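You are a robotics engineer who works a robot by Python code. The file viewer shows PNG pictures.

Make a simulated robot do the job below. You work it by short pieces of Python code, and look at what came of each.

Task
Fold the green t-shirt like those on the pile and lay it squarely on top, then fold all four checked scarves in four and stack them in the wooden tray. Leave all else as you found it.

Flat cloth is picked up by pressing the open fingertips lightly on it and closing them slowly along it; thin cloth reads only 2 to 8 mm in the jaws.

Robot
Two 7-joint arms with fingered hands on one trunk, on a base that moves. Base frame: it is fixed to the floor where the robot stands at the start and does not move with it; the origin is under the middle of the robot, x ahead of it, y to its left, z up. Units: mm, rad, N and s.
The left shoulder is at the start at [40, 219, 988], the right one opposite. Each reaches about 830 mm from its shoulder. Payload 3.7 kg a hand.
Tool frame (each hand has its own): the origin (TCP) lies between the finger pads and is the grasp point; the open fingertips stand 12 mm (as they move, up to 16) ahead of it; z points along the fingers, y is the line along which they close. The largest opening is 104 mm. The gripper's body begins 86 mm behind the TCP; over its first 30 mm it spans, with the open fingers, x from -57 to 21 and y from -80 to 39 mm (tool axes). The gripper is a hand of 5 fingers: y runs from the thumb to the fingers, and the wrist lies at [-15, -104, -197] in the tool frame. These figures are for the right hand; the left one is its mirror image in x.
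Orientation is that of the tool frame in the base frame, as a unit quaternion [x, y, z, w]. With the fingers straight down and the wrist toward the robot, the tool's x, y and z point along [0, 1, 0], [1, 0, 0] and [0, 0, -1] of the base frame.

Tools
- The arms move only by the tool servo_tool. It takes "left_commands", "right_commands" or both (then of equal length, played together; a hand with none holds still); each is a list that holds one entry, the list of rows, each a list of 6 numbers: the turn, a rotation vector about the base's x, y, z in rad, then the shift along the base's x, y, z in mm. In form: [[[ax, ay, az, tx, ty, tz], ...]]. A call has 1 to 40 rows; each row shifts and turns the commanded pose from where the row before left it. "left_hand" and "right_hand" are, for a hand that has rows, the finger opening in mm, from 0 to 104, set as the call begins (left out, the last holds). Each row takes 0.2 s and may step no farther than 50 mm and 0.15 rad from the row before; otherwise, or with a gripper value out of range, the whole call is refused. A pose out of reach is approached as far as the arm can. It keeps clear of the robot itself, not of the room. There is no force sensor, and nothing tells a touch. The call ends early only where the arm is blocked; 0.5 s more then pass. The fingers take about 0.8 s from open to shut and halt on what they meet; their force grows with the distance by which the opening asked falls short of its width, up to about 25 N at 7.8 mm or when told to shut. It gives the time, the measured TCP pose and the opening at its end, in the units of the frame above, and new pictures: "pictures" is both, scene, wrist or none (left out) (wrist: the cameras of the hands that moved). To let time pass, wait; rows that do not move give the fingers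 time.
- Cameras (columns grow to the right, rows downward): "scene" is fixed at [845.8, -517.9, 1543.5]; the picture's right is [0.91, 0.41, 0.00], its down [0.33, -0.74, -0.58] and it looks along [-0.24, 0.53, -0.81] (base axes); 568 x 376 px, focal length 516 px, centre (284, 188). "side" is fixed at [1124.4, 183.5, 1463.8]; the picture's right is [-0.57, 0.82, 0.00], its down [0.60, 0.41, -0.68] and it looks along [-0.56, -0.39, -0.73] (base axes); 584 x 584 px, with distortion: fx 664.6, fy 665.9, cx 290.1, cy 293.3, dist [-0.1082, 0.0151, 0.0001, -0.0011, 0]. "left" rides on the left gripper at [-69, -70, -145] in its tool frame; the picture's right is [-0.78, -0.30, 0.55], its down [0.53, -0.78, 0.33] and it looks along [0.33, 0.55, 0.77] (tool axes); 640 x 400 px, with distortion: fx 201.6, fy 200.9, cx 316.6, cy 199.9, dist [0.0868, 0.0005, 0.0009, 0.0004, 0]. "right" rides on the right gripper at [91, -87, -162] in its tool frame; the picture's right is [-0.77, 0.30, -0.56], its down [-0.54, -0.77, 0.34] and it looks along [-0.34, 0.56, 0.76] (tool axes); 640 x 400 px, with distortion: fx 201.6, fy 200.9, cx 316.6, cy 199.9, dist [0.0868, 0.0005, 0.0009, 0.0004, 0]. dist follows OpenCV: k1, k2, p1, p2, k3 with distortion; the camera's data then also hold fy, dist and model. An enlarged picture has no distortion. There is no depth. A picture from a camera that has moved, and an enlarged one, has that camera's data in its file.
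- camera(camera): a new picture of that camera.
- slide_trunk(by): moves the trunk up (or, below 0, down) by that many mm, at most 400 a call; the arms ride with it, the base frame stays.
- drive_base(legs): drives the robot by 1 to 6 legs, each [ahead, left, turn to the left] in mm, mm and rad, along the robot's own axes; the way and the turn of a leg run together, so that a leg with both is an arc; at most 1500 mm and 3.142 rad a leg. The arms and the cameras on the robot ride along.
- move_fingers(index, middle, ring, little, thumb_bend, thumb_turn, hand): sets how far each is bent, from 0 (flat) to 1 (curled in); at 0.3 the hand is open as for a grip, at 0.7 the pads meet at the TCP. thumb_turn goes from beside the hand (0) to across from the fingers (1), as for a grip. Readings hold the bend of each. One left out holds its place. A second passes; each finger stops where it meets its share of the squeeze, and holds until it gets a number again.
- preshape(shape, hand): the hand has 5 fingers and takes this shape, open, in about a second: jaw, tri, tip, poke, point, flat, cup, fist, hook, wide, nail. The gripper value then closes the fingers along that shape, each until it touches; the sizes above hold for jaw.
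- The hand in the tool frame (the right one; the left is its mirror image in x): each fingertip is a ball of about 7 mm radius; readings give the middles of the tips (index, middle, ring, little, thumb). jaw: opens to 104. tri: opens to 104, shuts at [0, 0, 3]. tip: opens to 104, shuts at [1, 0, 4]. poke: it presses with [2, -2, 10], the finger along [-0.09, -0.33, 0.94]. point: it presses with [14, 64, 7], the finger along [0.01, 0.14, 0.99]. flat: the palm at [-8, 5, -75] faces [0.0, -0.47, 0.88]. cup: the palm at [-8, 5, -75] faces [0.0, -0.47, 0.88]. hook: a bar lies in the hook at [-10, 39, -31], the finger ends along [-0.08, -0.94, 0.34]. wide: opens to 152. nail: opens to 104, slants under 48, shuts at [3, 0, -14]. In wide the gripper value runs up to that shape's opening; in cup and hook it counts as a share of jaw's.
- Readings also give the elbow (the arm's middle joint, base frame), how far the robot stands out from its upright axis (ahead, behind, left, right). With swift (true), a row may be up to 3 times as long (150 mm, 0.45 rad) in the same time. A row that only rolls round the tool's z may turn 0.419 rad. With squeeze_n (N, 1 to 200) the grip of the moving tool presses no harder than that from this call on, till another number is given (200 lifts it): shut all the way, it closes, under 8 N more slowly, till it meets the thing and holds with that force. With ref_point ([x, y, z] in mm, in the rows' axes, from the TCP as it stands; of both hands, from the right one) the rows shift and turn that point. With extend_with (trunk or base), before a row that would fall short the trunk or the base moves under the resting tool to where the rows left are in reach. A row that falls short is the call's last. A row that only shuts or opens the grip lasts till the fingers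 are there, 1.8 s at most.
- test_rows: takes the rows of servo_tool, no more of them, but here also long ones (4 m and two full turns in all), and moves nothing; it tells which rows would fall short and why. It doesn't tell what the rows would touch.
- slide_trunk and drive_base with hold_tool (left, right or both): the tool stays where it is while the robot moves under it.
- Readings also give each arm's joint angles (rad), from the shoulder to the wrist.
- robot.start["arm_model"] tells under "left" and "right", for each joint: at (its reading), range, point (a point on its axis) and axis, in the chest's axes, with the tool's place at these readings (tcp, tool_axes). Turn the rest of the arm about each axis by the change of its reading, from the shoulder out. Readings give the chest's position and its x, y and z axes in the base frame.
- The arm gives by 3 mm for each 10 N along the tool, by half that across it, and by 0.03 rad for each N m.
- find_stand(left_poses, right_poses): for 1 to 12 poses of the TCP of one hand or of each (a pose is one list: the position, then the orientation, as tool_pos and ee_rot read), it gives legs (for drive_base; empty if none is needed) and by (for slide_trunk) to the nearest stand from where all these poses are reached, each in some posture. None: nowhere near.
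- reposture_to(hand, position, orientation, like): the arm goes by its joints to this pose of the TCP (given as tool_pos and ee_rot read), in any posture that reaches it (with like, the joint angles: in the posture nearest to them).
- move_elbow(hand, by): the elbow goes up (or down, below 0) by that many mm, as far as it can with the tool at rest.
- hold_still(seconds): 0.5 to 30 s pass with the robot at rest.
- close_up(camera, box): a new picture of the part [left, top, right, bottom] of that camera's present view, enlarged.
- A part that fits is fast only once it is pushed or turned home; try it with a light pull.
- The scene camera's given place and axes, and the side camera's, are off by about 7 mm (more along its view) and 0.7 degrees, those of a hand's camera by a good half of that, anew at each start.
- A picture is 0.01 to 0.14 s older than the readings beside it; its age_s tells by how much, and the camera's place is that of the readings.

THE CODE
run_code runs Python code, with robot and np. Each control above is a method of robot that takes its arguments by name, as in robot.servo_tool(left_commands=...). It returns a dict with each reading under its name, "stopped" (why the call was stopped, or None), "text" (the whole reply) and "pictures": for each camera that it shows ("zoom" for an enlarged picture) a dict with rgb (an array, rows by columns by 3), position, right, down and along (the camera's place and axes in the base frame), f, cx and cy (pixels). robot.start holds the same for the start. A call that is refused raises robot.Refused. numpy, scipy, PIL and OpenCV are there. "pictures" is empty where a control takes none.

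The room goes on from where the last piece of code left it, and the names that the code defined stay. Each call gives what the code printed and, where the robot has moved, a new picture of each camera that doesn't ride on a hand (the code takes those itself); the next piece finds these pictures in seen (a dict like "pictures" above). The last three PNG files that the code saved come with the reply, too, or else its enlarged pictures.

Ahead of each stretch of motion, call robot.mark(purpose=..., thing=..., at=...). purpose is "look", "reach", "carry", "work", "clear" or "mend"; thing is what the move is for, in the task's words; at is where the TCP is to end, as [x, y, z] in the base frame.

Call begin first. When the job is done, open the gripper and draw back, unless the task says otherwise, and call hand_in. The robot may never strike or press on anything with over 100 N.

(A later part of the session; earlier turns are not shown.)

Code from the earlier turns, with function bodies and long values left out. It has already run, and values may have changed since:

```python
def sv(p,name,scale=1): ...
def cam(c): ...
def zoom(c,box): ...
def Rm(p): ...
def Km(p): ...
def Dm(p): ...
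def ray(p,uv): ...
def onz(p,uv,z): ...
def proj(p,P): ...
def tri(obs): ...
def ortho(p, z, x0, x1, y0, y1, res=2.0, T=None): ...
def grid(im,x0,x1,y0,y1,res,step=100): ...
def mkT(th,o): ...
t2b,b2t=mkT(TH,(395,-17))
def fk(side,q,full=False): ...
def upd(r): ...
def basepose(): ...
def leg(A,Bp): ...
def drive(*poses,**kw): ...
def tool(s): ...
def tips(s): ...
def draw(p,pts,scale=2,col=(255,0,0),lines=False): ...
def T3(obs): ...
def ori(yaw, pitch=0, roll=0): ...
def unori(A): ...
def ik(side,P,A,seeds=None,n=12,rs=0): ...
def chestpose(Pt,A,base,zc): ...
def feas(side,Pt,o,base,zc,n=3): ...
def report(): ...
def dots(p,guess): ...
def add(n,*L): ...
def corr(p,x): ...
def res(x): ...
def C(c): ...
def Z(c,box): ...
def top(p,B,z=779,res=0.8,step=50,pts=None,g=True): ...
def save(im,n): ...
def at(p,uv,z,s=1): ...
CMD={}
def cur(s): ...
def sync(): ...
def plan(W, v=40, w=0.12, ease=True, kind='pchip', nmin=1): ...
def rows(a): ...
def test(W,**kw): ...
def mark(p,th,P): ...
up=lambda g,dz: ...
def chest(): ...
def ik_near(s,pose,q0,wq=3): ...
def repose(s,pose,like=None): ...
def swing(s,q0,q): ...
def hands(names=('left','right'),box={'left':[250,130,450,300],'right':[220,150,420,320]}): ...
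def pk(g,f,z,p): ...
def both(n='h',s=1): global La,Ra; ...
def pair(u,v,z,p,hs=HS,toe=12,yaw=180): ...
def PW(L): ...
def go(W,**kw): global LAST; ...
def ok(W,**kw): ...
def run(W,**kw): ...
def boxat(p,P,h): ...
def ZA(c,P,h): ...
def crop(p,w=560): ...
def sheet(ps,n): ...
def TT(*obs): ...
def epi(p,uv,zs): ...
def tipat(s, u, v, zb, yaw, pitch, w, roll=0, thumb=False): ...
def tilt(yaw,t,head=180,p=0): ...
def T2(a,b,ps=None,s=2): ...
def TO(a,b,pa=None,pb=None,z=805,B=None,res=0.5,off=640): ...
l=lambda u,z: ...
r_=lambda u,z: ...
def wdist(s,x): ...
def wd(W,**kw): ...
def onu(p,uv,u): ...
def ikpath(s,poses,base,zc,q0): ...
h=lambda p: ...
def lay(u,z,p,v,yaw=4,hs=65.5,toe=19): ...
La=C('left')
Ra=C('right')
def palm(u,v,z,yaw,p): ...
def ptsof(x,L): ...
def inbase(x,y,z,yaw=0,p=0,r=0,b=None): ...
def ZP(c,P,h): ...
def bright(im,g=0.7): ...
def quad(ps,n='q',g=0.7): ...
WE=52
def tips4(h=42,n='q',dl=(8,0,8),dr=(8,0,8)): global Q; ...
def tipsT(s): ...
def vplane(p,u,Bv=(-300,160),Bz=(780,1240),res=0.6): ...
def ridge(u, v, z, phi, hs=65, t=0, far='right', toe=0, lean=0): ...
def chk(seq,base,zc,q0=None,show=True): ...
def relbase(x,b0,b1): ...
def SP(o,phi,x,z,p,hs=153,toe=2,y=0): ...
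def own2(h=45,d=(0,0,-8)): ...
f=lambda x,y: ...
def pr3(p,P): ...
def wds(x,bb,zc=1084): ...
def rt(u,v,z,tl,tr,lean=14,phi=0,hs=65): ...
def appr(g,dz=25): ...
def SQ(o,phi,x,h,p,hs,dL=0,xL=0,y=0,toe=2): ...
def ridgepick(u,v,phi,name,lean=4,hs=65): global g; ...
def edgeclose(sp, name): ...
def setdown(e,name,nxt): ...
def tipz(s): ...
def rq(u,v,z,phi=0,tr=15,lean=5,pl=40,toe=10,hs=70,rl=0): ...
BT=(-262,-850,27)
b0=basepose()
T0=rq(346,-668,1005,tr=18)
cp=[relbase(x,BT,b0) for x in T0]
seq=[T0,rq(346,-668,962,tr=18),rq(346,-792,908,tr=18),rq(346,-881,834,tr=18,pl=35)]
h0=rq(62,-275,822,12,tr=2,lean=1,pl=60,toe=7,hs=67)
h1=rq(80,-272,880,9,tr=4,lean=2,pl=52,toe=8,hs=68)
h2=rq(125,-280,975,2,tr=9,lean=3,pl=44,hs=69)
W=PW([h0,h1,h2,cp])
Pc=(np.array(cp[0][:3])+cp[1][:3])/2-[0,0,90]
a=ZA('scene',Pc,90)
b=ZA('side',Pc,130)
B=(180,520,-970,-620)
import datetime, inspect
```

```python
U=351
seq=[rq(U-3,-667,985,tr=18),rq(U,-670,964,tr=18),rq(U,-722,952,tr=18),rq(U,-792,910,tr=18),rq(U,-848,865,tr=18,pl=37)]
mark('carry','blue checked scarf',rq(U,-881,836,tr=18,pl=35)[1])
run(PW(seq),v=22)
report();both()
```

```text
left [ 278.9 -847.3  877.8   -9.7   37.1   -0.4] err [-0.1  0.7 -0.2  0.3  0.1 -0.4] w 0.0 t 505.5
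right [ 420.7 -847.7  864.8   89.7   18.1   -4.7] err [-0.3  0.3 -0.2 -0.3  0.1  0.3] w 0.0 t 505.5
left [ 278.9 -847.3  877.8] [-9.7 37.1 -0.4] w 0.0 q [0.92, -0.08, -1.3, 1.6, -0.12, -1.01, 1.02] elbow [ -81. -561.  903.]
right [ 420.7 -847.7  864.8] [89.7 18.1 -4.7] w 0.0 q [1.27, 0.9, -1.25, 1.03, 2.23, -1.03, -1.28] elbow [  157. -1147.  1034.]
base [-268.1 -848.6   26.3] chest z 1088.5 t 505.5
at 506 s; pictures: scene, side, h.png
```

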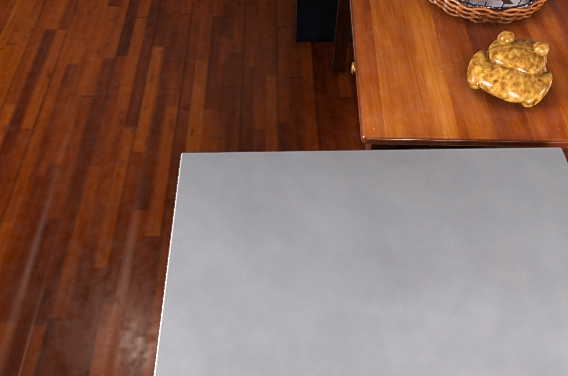

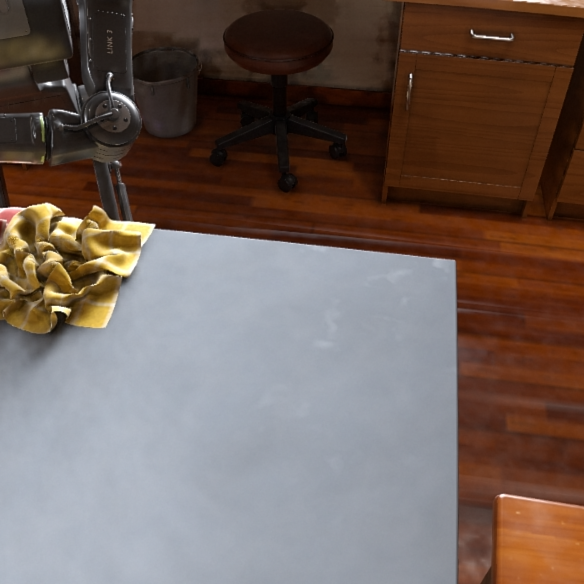

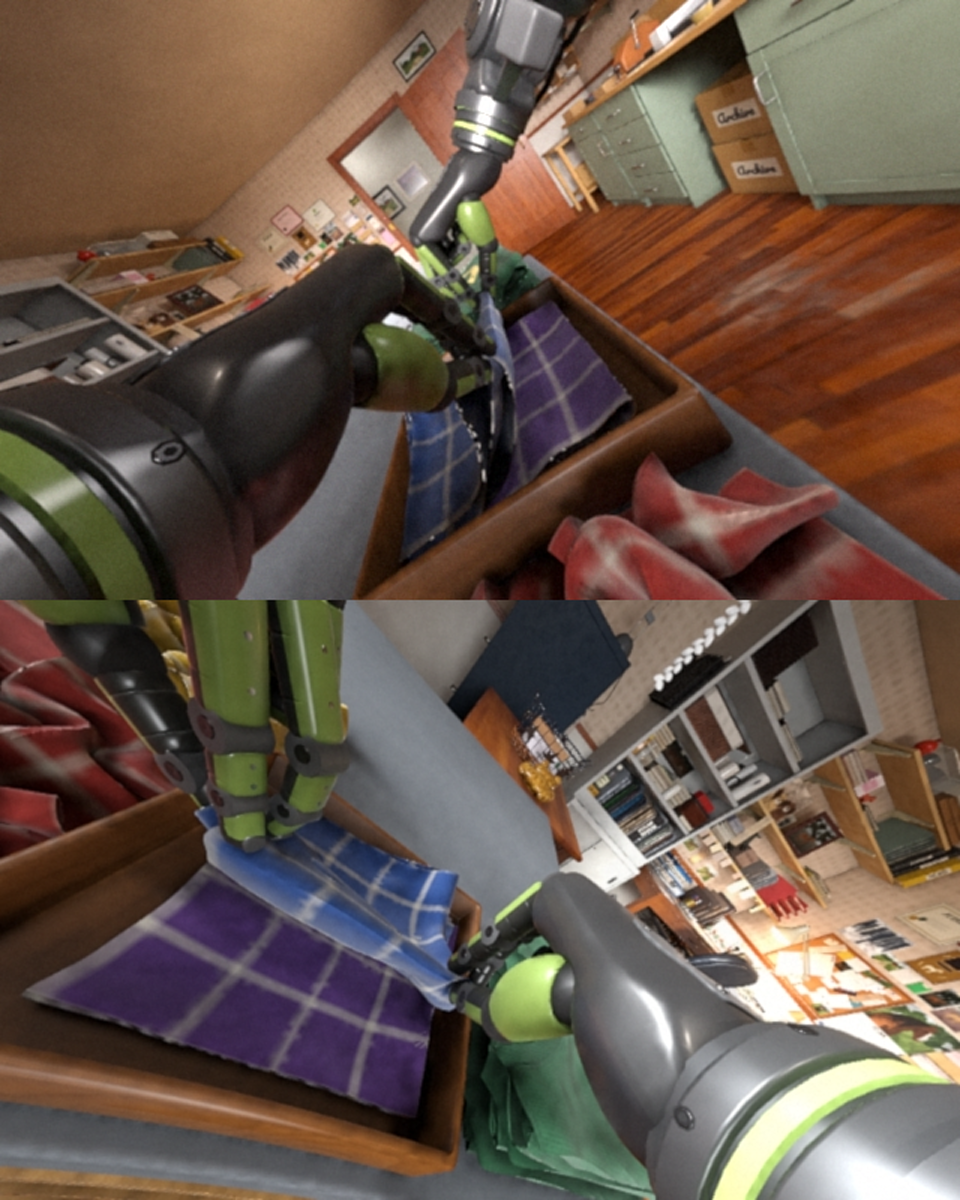

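```python
a=ZA('left',(270,-780,810),70);b=ZA('right',(380,-760,810),75)
quad([a,b],'q',0.7)
```

```text
at 506 s; pictures: q.png
```

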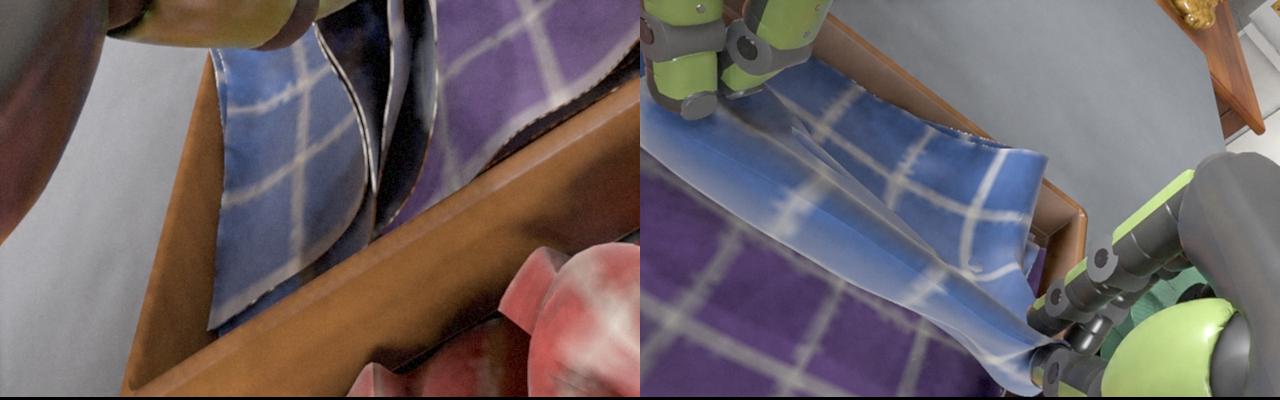

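```python
run(PW([rq(U,-872,850,tr=18,pl=35),rq(U,-884,836,tr=18,pl=35)]),v=18)
both()
a=ZA('left',(290,-810,800),90);b=ZA('right',(370,-800,800),100)
quad([a,b],'q',0.7)
```

```text
left [ 278.4 -883.4  849.    -9.6   35.1   -0.2] err [-0.6  0.6  0.   0.4  0.1 -0.2] w 0.0 t 506.7
right [ 420.6 -883.   835.8   89.8   18.1   -4.9] err [-0.4  1.  -0.2 -0.2  0.1  0.1] w 0.0 t 506.7
at 507 s; pictures: scene, side, h.png, q.png
```

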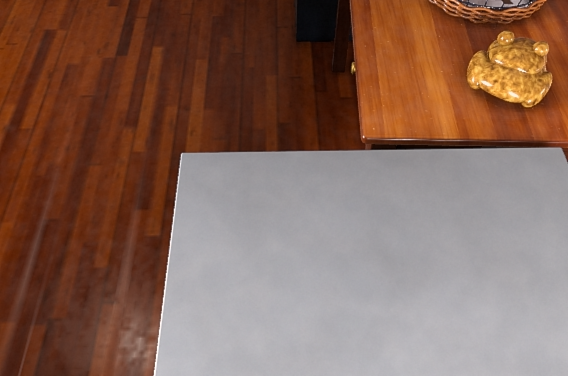

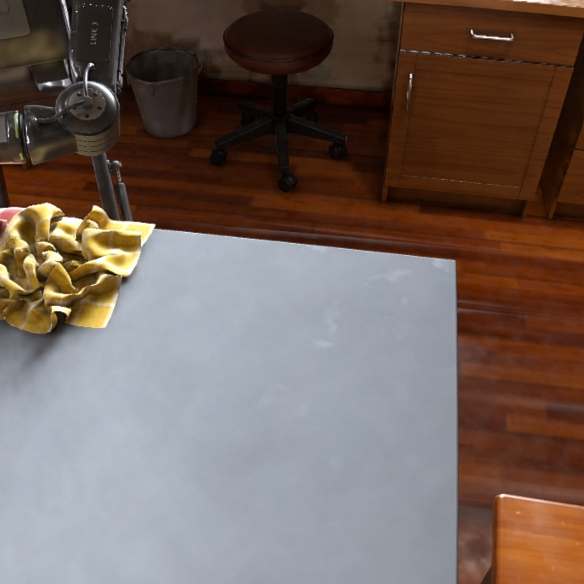

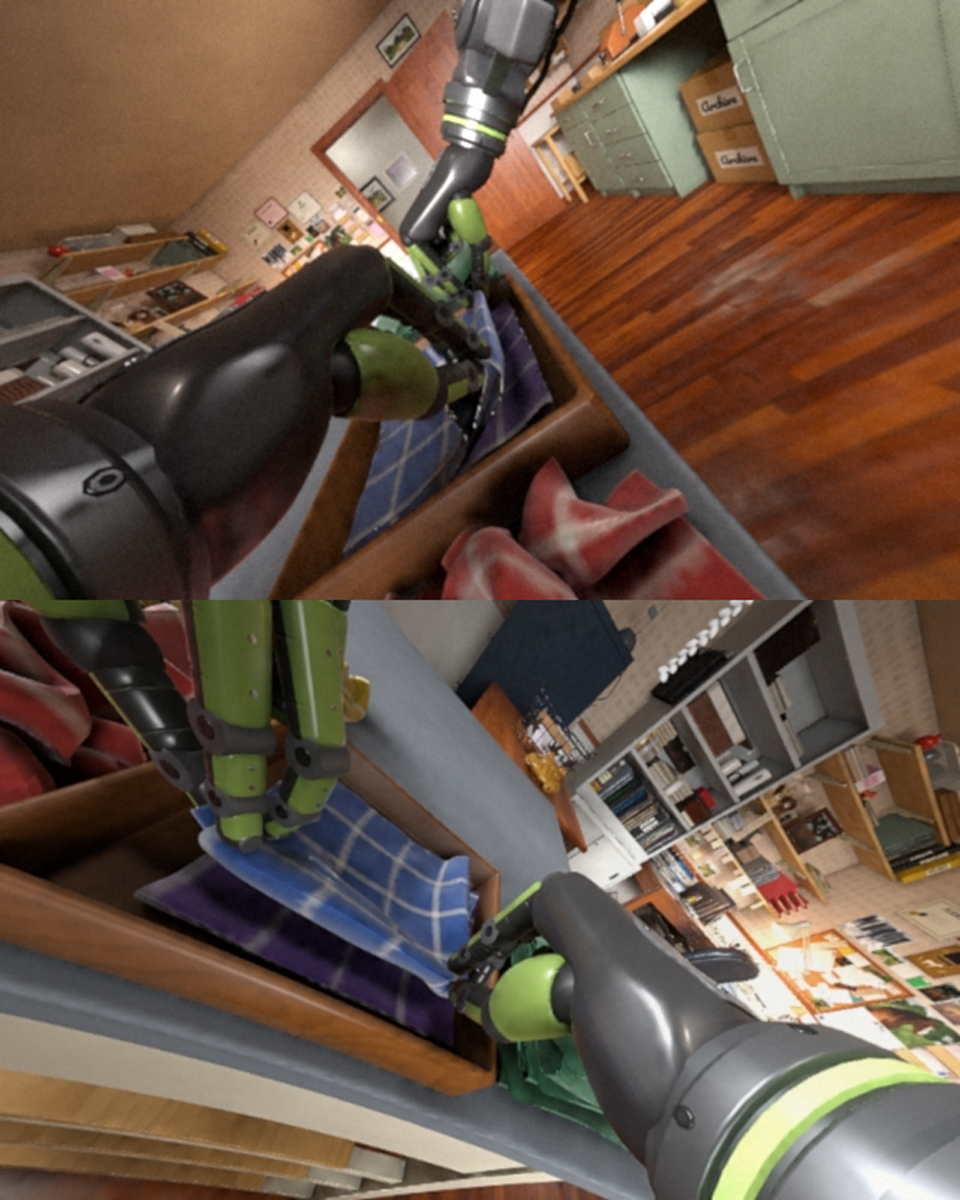

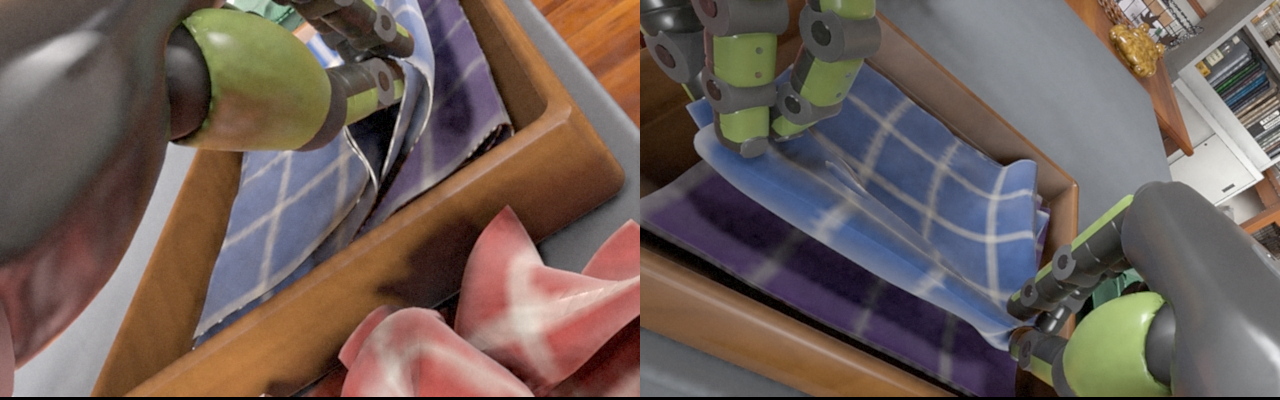

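```python
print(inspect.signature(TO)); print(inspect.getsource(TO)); 
for z in (792,800): print(z,TO(a,(197,333),z),TO(a,(242,152),z),TO(b,(1035-640,163),z+10),TO(b,(865-640,67),z),TO(b,(1045-640,212),z))
save(np.hstack([top(La,(215,475,-940,-690),z=796,res=0.5),top(Ra,(215,475,-940,-690),z=796,res=0.5)]),'t')
```

```text
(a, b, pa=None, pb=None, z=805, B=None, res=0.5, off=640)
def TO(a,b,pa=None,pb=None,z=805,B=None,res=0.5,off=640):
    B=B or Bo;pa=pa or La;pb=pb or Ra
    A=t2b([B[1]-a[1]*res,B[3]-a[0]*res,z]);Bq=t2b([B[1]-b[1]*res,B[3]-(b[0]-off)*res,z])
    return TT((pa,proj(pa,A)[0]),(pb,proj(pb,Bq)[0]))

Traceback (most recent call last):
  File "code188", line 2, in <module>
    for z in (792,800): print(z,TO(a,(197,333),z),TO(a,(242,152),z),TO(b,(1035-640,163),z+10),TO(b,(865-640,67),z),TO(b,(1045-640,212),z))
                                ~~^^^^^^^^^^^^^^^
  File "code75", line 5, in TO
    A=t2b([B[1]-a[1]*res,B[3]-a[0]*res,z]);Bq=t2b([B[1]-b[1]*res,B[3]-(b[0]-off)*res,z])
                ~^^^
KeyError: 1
at 507 s; pictures: none, as the robot has not moved
```

```python
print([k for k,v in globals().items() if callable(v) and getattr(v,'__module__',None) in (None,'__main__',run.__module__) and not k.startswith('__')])
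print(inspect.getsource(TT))
save(np.hstack([top(La,(215,475,-940,-690),z=796,res=0.5),top(Ra,(215,475,-940,-690),z=796,res=0.5)]),'t')
```

```text
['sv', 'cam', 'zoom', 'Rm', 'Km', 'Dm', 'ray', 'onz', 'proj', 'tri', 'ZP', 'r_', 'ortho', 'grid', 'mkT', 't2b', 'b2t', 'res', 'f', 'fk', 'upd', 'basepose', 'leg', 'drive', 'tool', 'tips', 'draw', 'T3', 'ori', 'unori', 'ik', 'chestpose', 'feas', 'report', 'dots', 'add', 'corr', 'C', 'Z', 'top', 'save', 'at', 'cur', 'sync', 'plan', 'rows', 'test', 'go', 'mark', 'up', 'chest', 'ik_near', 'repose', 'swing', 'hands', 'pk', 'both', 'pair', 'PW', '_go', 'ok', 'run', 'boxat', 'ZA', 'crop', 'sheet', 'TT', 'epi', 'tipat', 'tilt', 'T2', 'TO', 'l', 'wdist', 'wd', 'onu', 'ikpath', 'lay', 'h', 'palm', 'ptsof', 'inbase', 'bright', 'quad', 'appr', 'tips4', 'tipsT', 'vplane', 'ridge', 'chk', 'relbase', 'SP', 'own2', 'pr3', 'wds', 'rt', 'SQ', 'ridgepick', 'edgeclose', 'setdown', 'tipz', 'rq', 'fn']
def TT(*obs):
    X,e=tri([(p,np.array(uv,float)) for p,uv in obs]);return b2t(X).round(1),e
at 507 s; pictures: t.png
```

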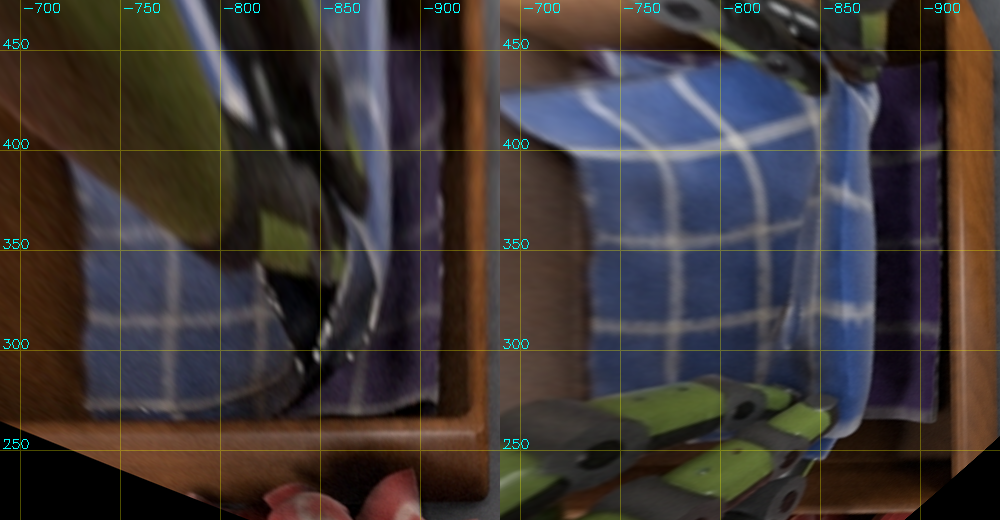

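```python
l0,r0=CMD['left'].copy(),CMD['right'].copy()
mark('clear','blue checked scarf',(235,-760,975))
run({'left':[l0+[-5,-2,3,0,0,0]]},grip=28,hold=1,v=8,ease=False)
run({'left':[l0+[-22,0,18,0,-3,0]]},v=14,ease=False)
tips4(60,dl=(25,0,-30),dr=(0,0,-15))
```

```text
left [ 272.9 -885.5  852.4   -9.7   35.    -0.3] err [-1.1  0.5  0.4  0.3  0.  -0.3] w 27.7 t 507.6
left [ 256.3 -883.3  867.6   -9.8   32.    -0.2] err [-0.7  0.7  0.6  0.2 -0.  -0.2] w 29.6 t 508.9
at 509 s; pictures: scene, side, q.png
```

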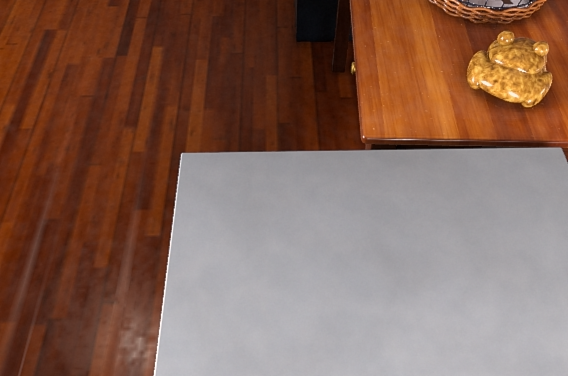

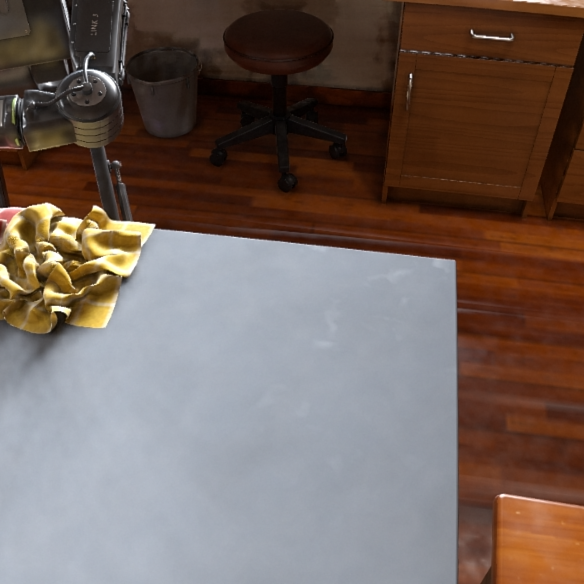

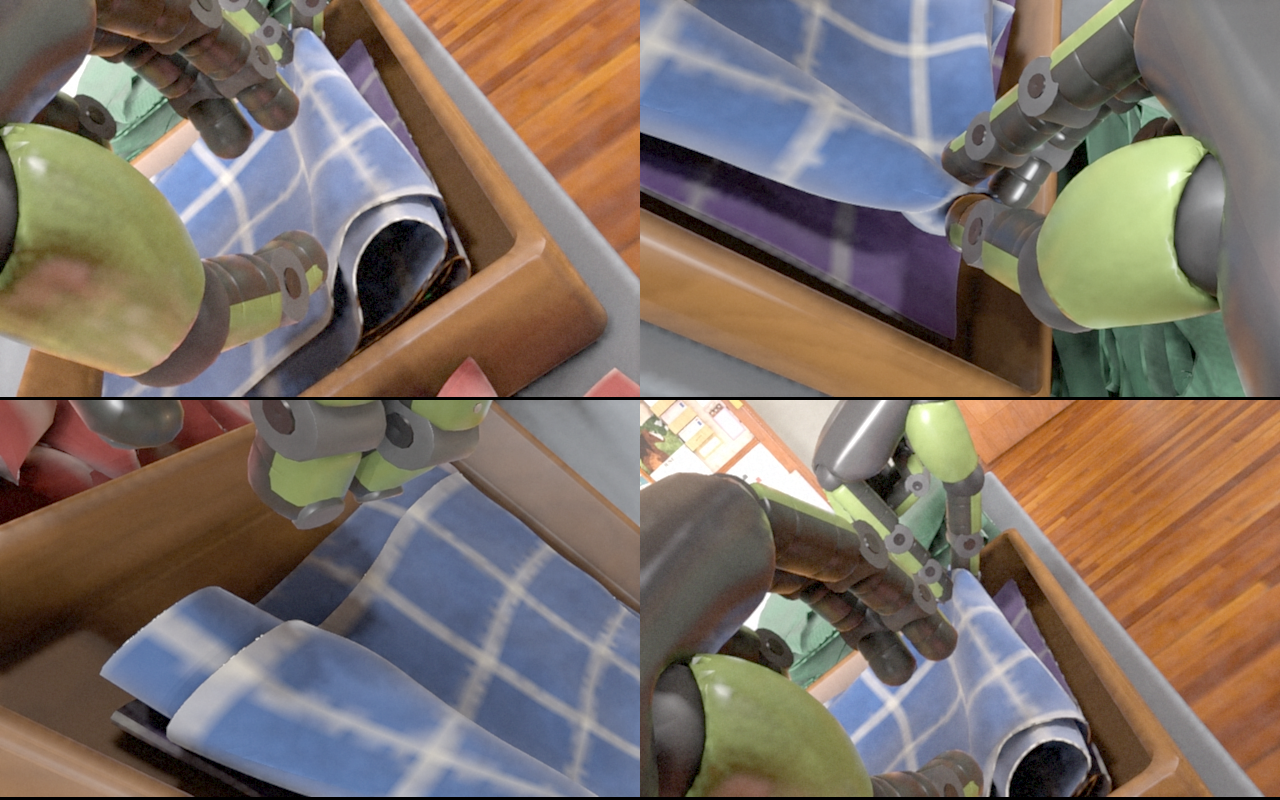

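```python
run({'right':[r0+[0,-5,4,0,0,0]]},grip=28,hold=2,v=8,ease=False)
run({'left':[l0+[-34,30,70,-15,-15,3],np.array([235,-760,975,-45,0,6.])],'right':[r0+[-10,-12,60,-6,-3,0],np.array([330,-930,975,55,8,-5.])]},v=30)
both()
save(np.hstack([top(La,(215,475,-940,-690),z=798,res=0.5),top(Ra,(215,475,-940,-690),z=798,res=0.5)]),'t')
a=ZA('left',(345,-820,800),120);b=ZA('right',(345,-820,800),120)
quad([a,b],'q',0.7)
```

```text
right [ 420.  -888.4  840.6   89.7   18.2   -4.9] err [-1.   0.6  0.6 -0.3  0.2  0.1] w 28.8 t 510.7
left [ 233.9 -759.6  975.7  -45.    -0.     5.8] err [-1.1  0.4  0.7 -0.  -0.  -0.2] w 29.6 t 513.2
right [ 328.9 -929.7  975.8   54.9    7.8   -4.9] err [-1.1  0.3  0.8 -0.1 -0.2  0.1] w 28.8 t 513.2
at 513 s; pictures: scene, side, h.png, t.png, q.png
```

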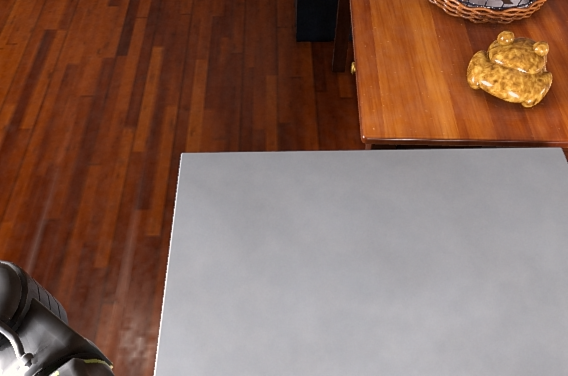

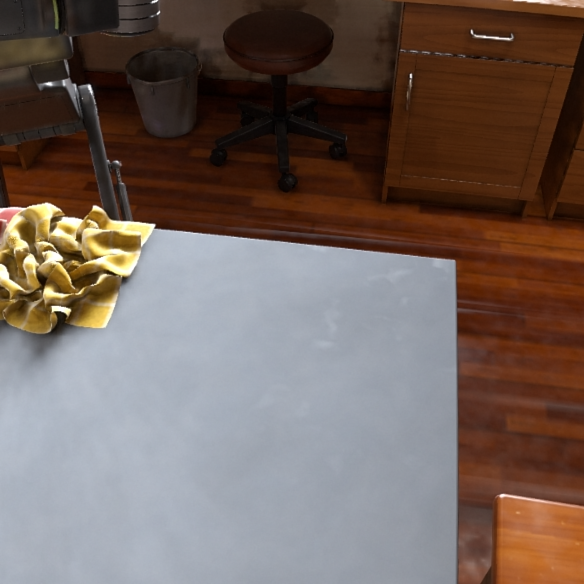

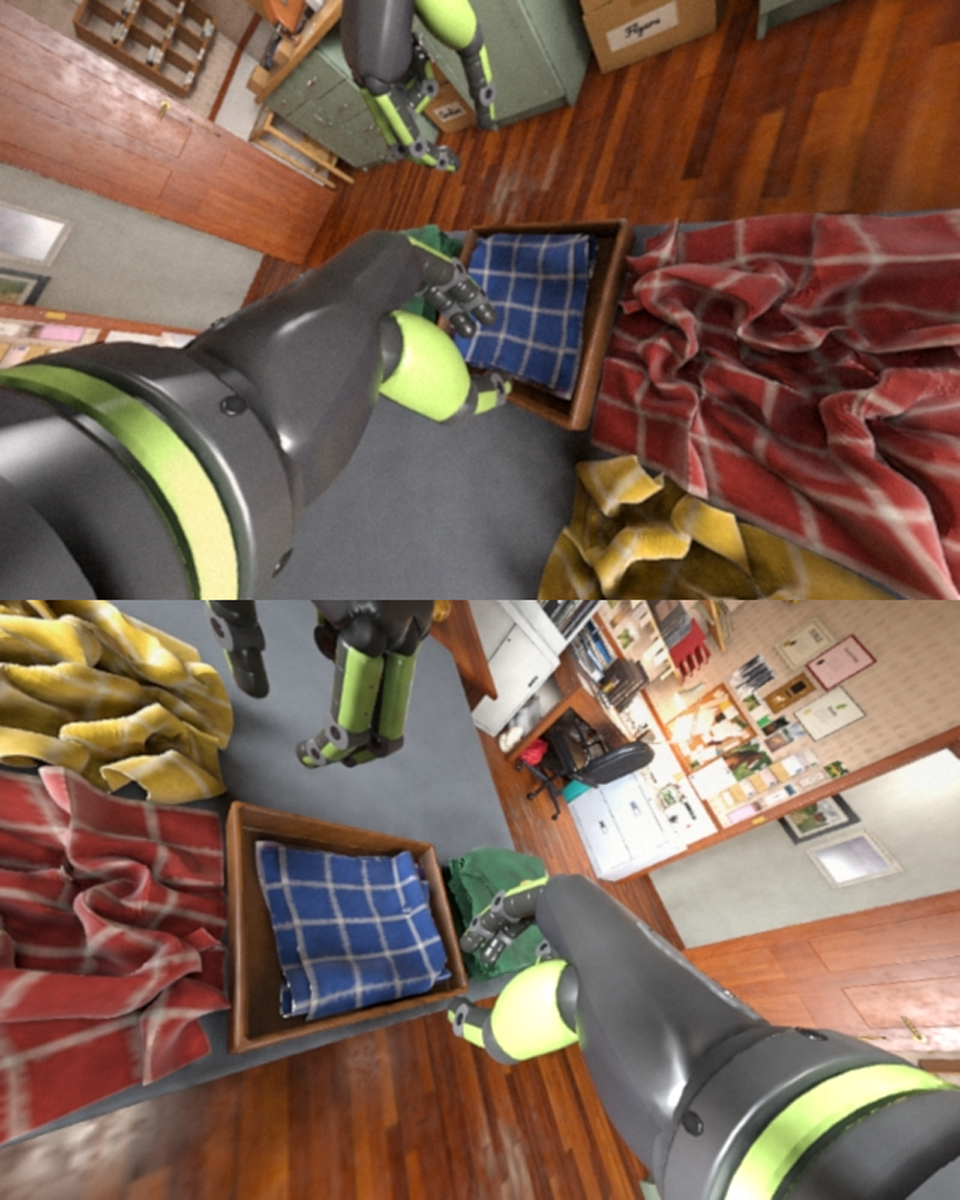

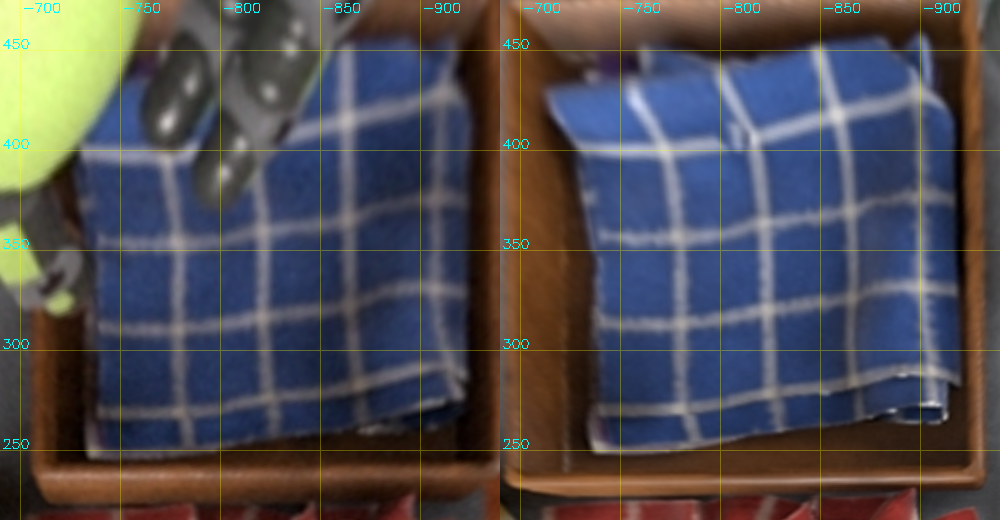

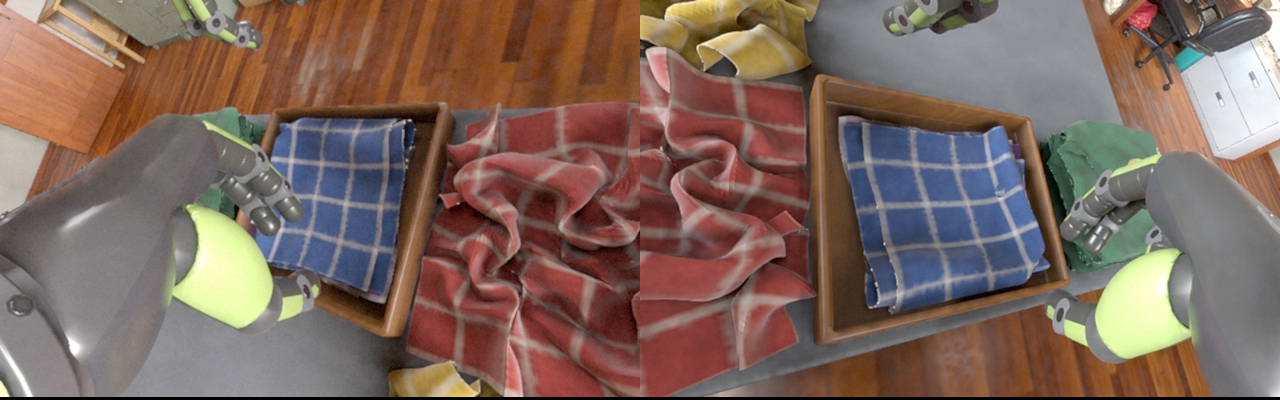

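```python
a=ZA('left',(345,-820,800),62);b=ZA('right',(345,-820,800),62)
c=ZA('left',(275,-895,800),25);d=ZA('right',(275,-895,800),28)
quad([a,b,c,d],'q',0.65)
Bo=(215,475,-940,-690)
for pa,pb in [((180,242),(682,237)),((262,233),(767,224)),((350,223),(853,208)),((440,204),(921,196)),((437,290),(922,287)),((348,302),(851,297)),((347,122),(836,114)),((445,96),(920,92)),((181,328),(682,324)),((90,455),(593,451))]:
    print(TO(pa,pb,z=798,B=Bo,off=500))
```

```text
(array([ 357.2, -779.9,  794.9]), [0.8, 0.8])
(array([ 364.9, -821.8,  791.6]), [1.4, 1.4])
(array([ 371.1, -866.2,  792.4]), [2.8, 2.8])
(array([ 365.6, -903.6,  812.1]), [3.0, 3.0])
(array([ 324.6, -903.3,  809.4]), [1.9, 1.9])
(array([ 327.2, -864.9,  794.4]), [0.8, 0.8])
(array([ 410.1, -860.9,  805.5]), [2.3, 2.3])
(array([ 411.6, -903.7,  817.6]), [2.5, 2.5])
(array([ 313. , -780.4,  796. ]), [0.7, 0.7])
(array([ 249.7, -734.4,  794.2]), [0.6, 0.6])
at 513 s; pictures: q.png
```

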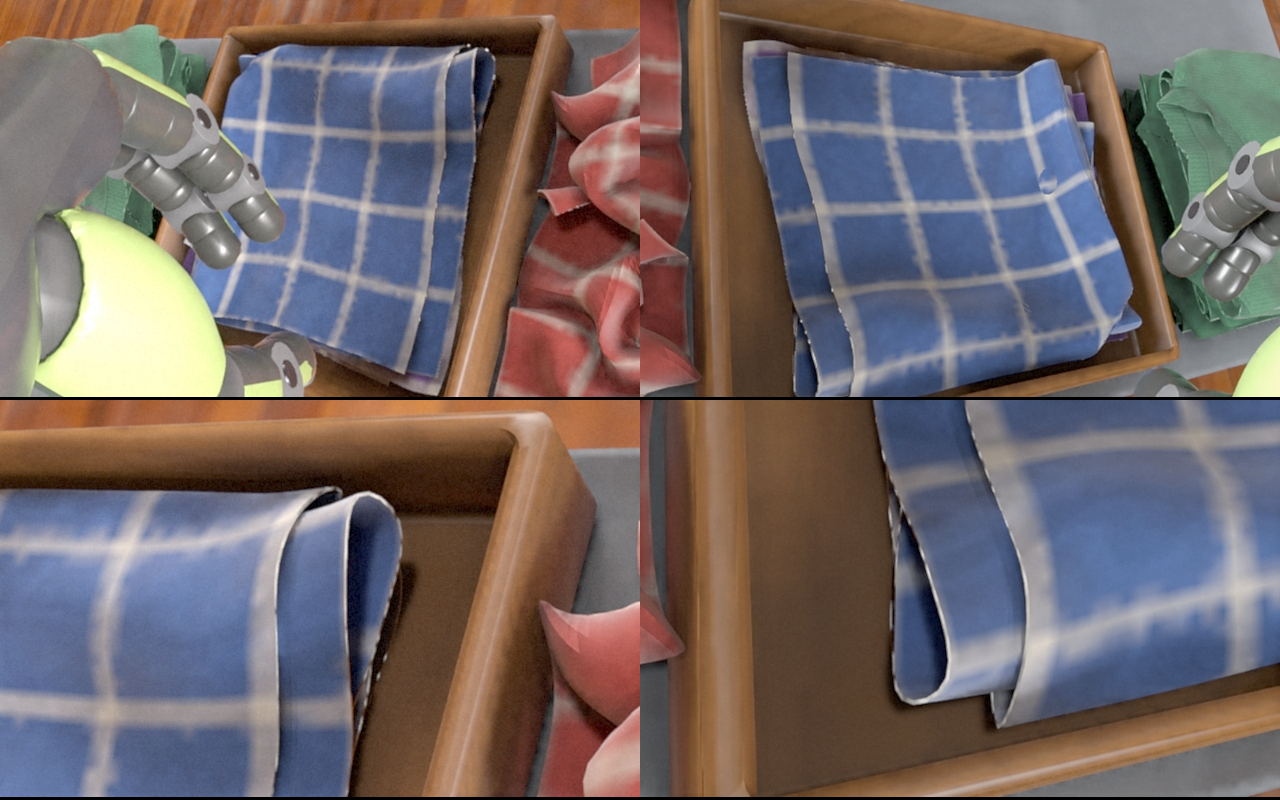

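```python
Bs=(-20,260,-960,-440)
S=C('side')
save(np.vstack([top(La,Bs,z=783,res=0.6),top(Ra,Bs,z=783,res=0.6)]),'t')
zs=ZA('side',(110,-560,790),75)
save(np.vstack([top(zs,(-20,260,-720,-440),z=783,res=0.4)]),'s')
save(zs['rgb'],'z')
```

```text
at 513 s; pictures: t.png, s.png, z.png
```

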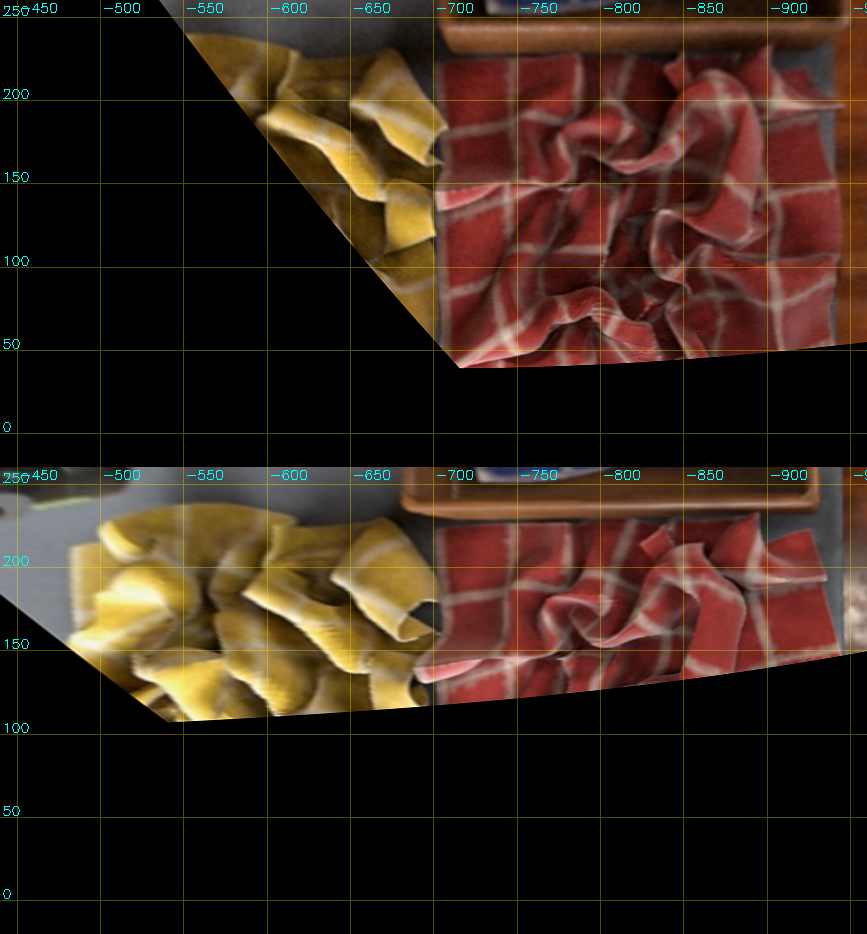

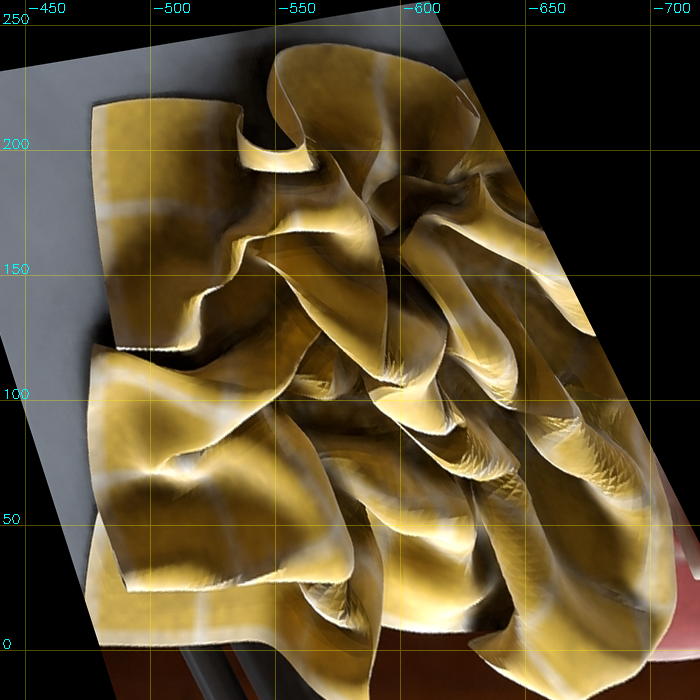

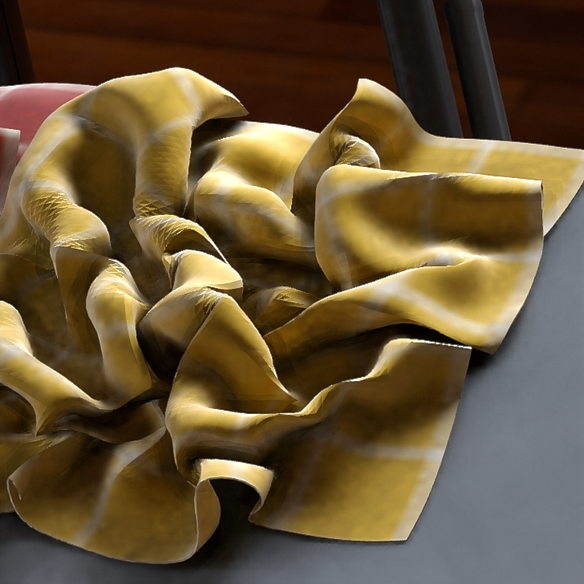

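```python
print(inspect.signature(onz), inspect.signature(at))
for uv in [(163,135),(180,132),(288,190),(217,165),(385,202)]:
    print(uv,b2t(onz(S,np.array(uv,float),0)).round())
print([l for l in LAST['text'].split('\n') if 'stand' in l or 'ahead' in l])
print(LAST['text'][:1500])
```

```text
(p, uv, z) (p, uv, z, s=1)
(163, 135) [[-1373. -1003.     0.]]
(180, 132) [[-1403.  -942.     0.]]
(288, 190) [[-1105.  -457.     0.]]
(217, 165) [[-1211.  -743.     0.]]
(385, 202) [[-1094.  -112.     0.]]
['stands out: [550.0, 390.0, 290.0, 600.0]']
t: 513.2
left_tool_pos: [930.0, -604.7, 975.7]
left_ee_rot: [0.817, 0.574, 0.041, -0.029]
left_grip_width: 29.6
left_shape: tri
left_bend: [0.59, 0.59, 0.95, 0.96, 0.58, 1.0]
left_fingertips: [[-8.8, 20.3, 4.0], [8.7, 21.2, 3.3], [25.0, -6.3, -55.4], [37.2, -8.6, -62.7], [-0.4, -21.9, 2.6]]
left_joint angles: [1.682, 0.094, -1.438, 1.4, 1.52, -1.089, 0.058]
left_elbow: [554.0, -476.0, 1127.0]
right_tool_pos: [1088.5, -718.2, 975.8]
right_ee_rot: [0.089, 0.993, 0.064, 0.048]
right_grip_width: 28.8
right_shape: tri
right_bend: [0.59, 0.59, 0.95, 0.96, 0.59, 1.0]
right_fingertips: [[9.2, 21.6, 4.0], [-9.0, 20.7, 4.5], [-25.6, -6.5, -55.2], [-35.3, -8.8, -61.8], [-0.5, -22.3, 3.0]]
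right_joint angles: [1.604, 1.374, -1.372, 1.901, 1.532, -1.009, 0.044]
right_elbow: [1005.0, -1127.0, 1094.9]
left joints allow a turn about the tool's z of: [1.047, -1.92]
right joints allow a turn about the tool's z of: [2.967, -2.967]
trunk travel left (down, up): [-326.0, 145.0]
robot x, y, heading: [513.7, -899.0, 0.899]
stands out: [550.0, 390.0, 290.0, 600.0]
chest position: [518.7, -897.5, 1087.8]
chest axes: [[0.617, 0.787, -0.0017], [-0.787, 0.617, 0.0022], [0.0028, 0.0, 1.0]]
at 513 s; pictures: none, as the robot has not moved
```

```python
BY=(-450,-590,8);b0=basepose()
pl=np.array([25,-497,985,-8,5,0.]);pr=np.array([25,-683,985,8,5,0.])
mark('reach','yellow checked scarf',pl)
W={'left':[relbase(pl,BY,b0)],'right':[relbase(pr,BY,b0)]};print(W)
run(W,grip=WE,v=36)
drive(BY);sync();report()
both()
a=ZA('left',(40,-590,785),110);b=ZA('right',(40,-590,785),110)
save(np.vstack([top(a,(-30,160,-740,-440),z=781,res=0.33),top(b,(-30,160,-740,-440),z=781,res=0.33)]),'t')
quad([a,b],'q',0.7)
```

```text
{'left': [array([ 153.6, -611.1,  985. ,   10.3,    5. ,    0. ])], 'right': [array([ 212. , -787.7,  985. ,   26.3,    5. ,    0. ])]}
left [ 153.3 -610.6  985.4   10.3    5.3   -0.1] err [-0.3  0.5  0.4  0.   0.3 -0.1] w 51.2 t 515.8
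right [ 211.  -787.4  985.5   26.5    4.9   -0. ] err [-1.   0.3  0.5  0.2 -0.1 -0. ] w 51.2 t 515.8
base [-448.2 -590.1    8.1] t 518.4
left [  23.1 -497.4  986.1] [-8.2  5.3 -0.1] w 51.2 q [1.79, 0.53, -1.53, 1.99, 1.12, -1.36, 1.24] elbow [-188. -187. 1152.]
right [  21.9 -683.4  985.9] [ 8.1  4.8 -0.2] w 51.2 q [1.7, 0.88, -1.4, 2.23, 1.1, -1.57, 1.31] elbow [ -132. -1002.  1121.]
base [-448.2 -590.1    8.1] chest z 1087.9 t 518.4
at 518 s; pictures: scene, side, h.png, t.png, q.png
```

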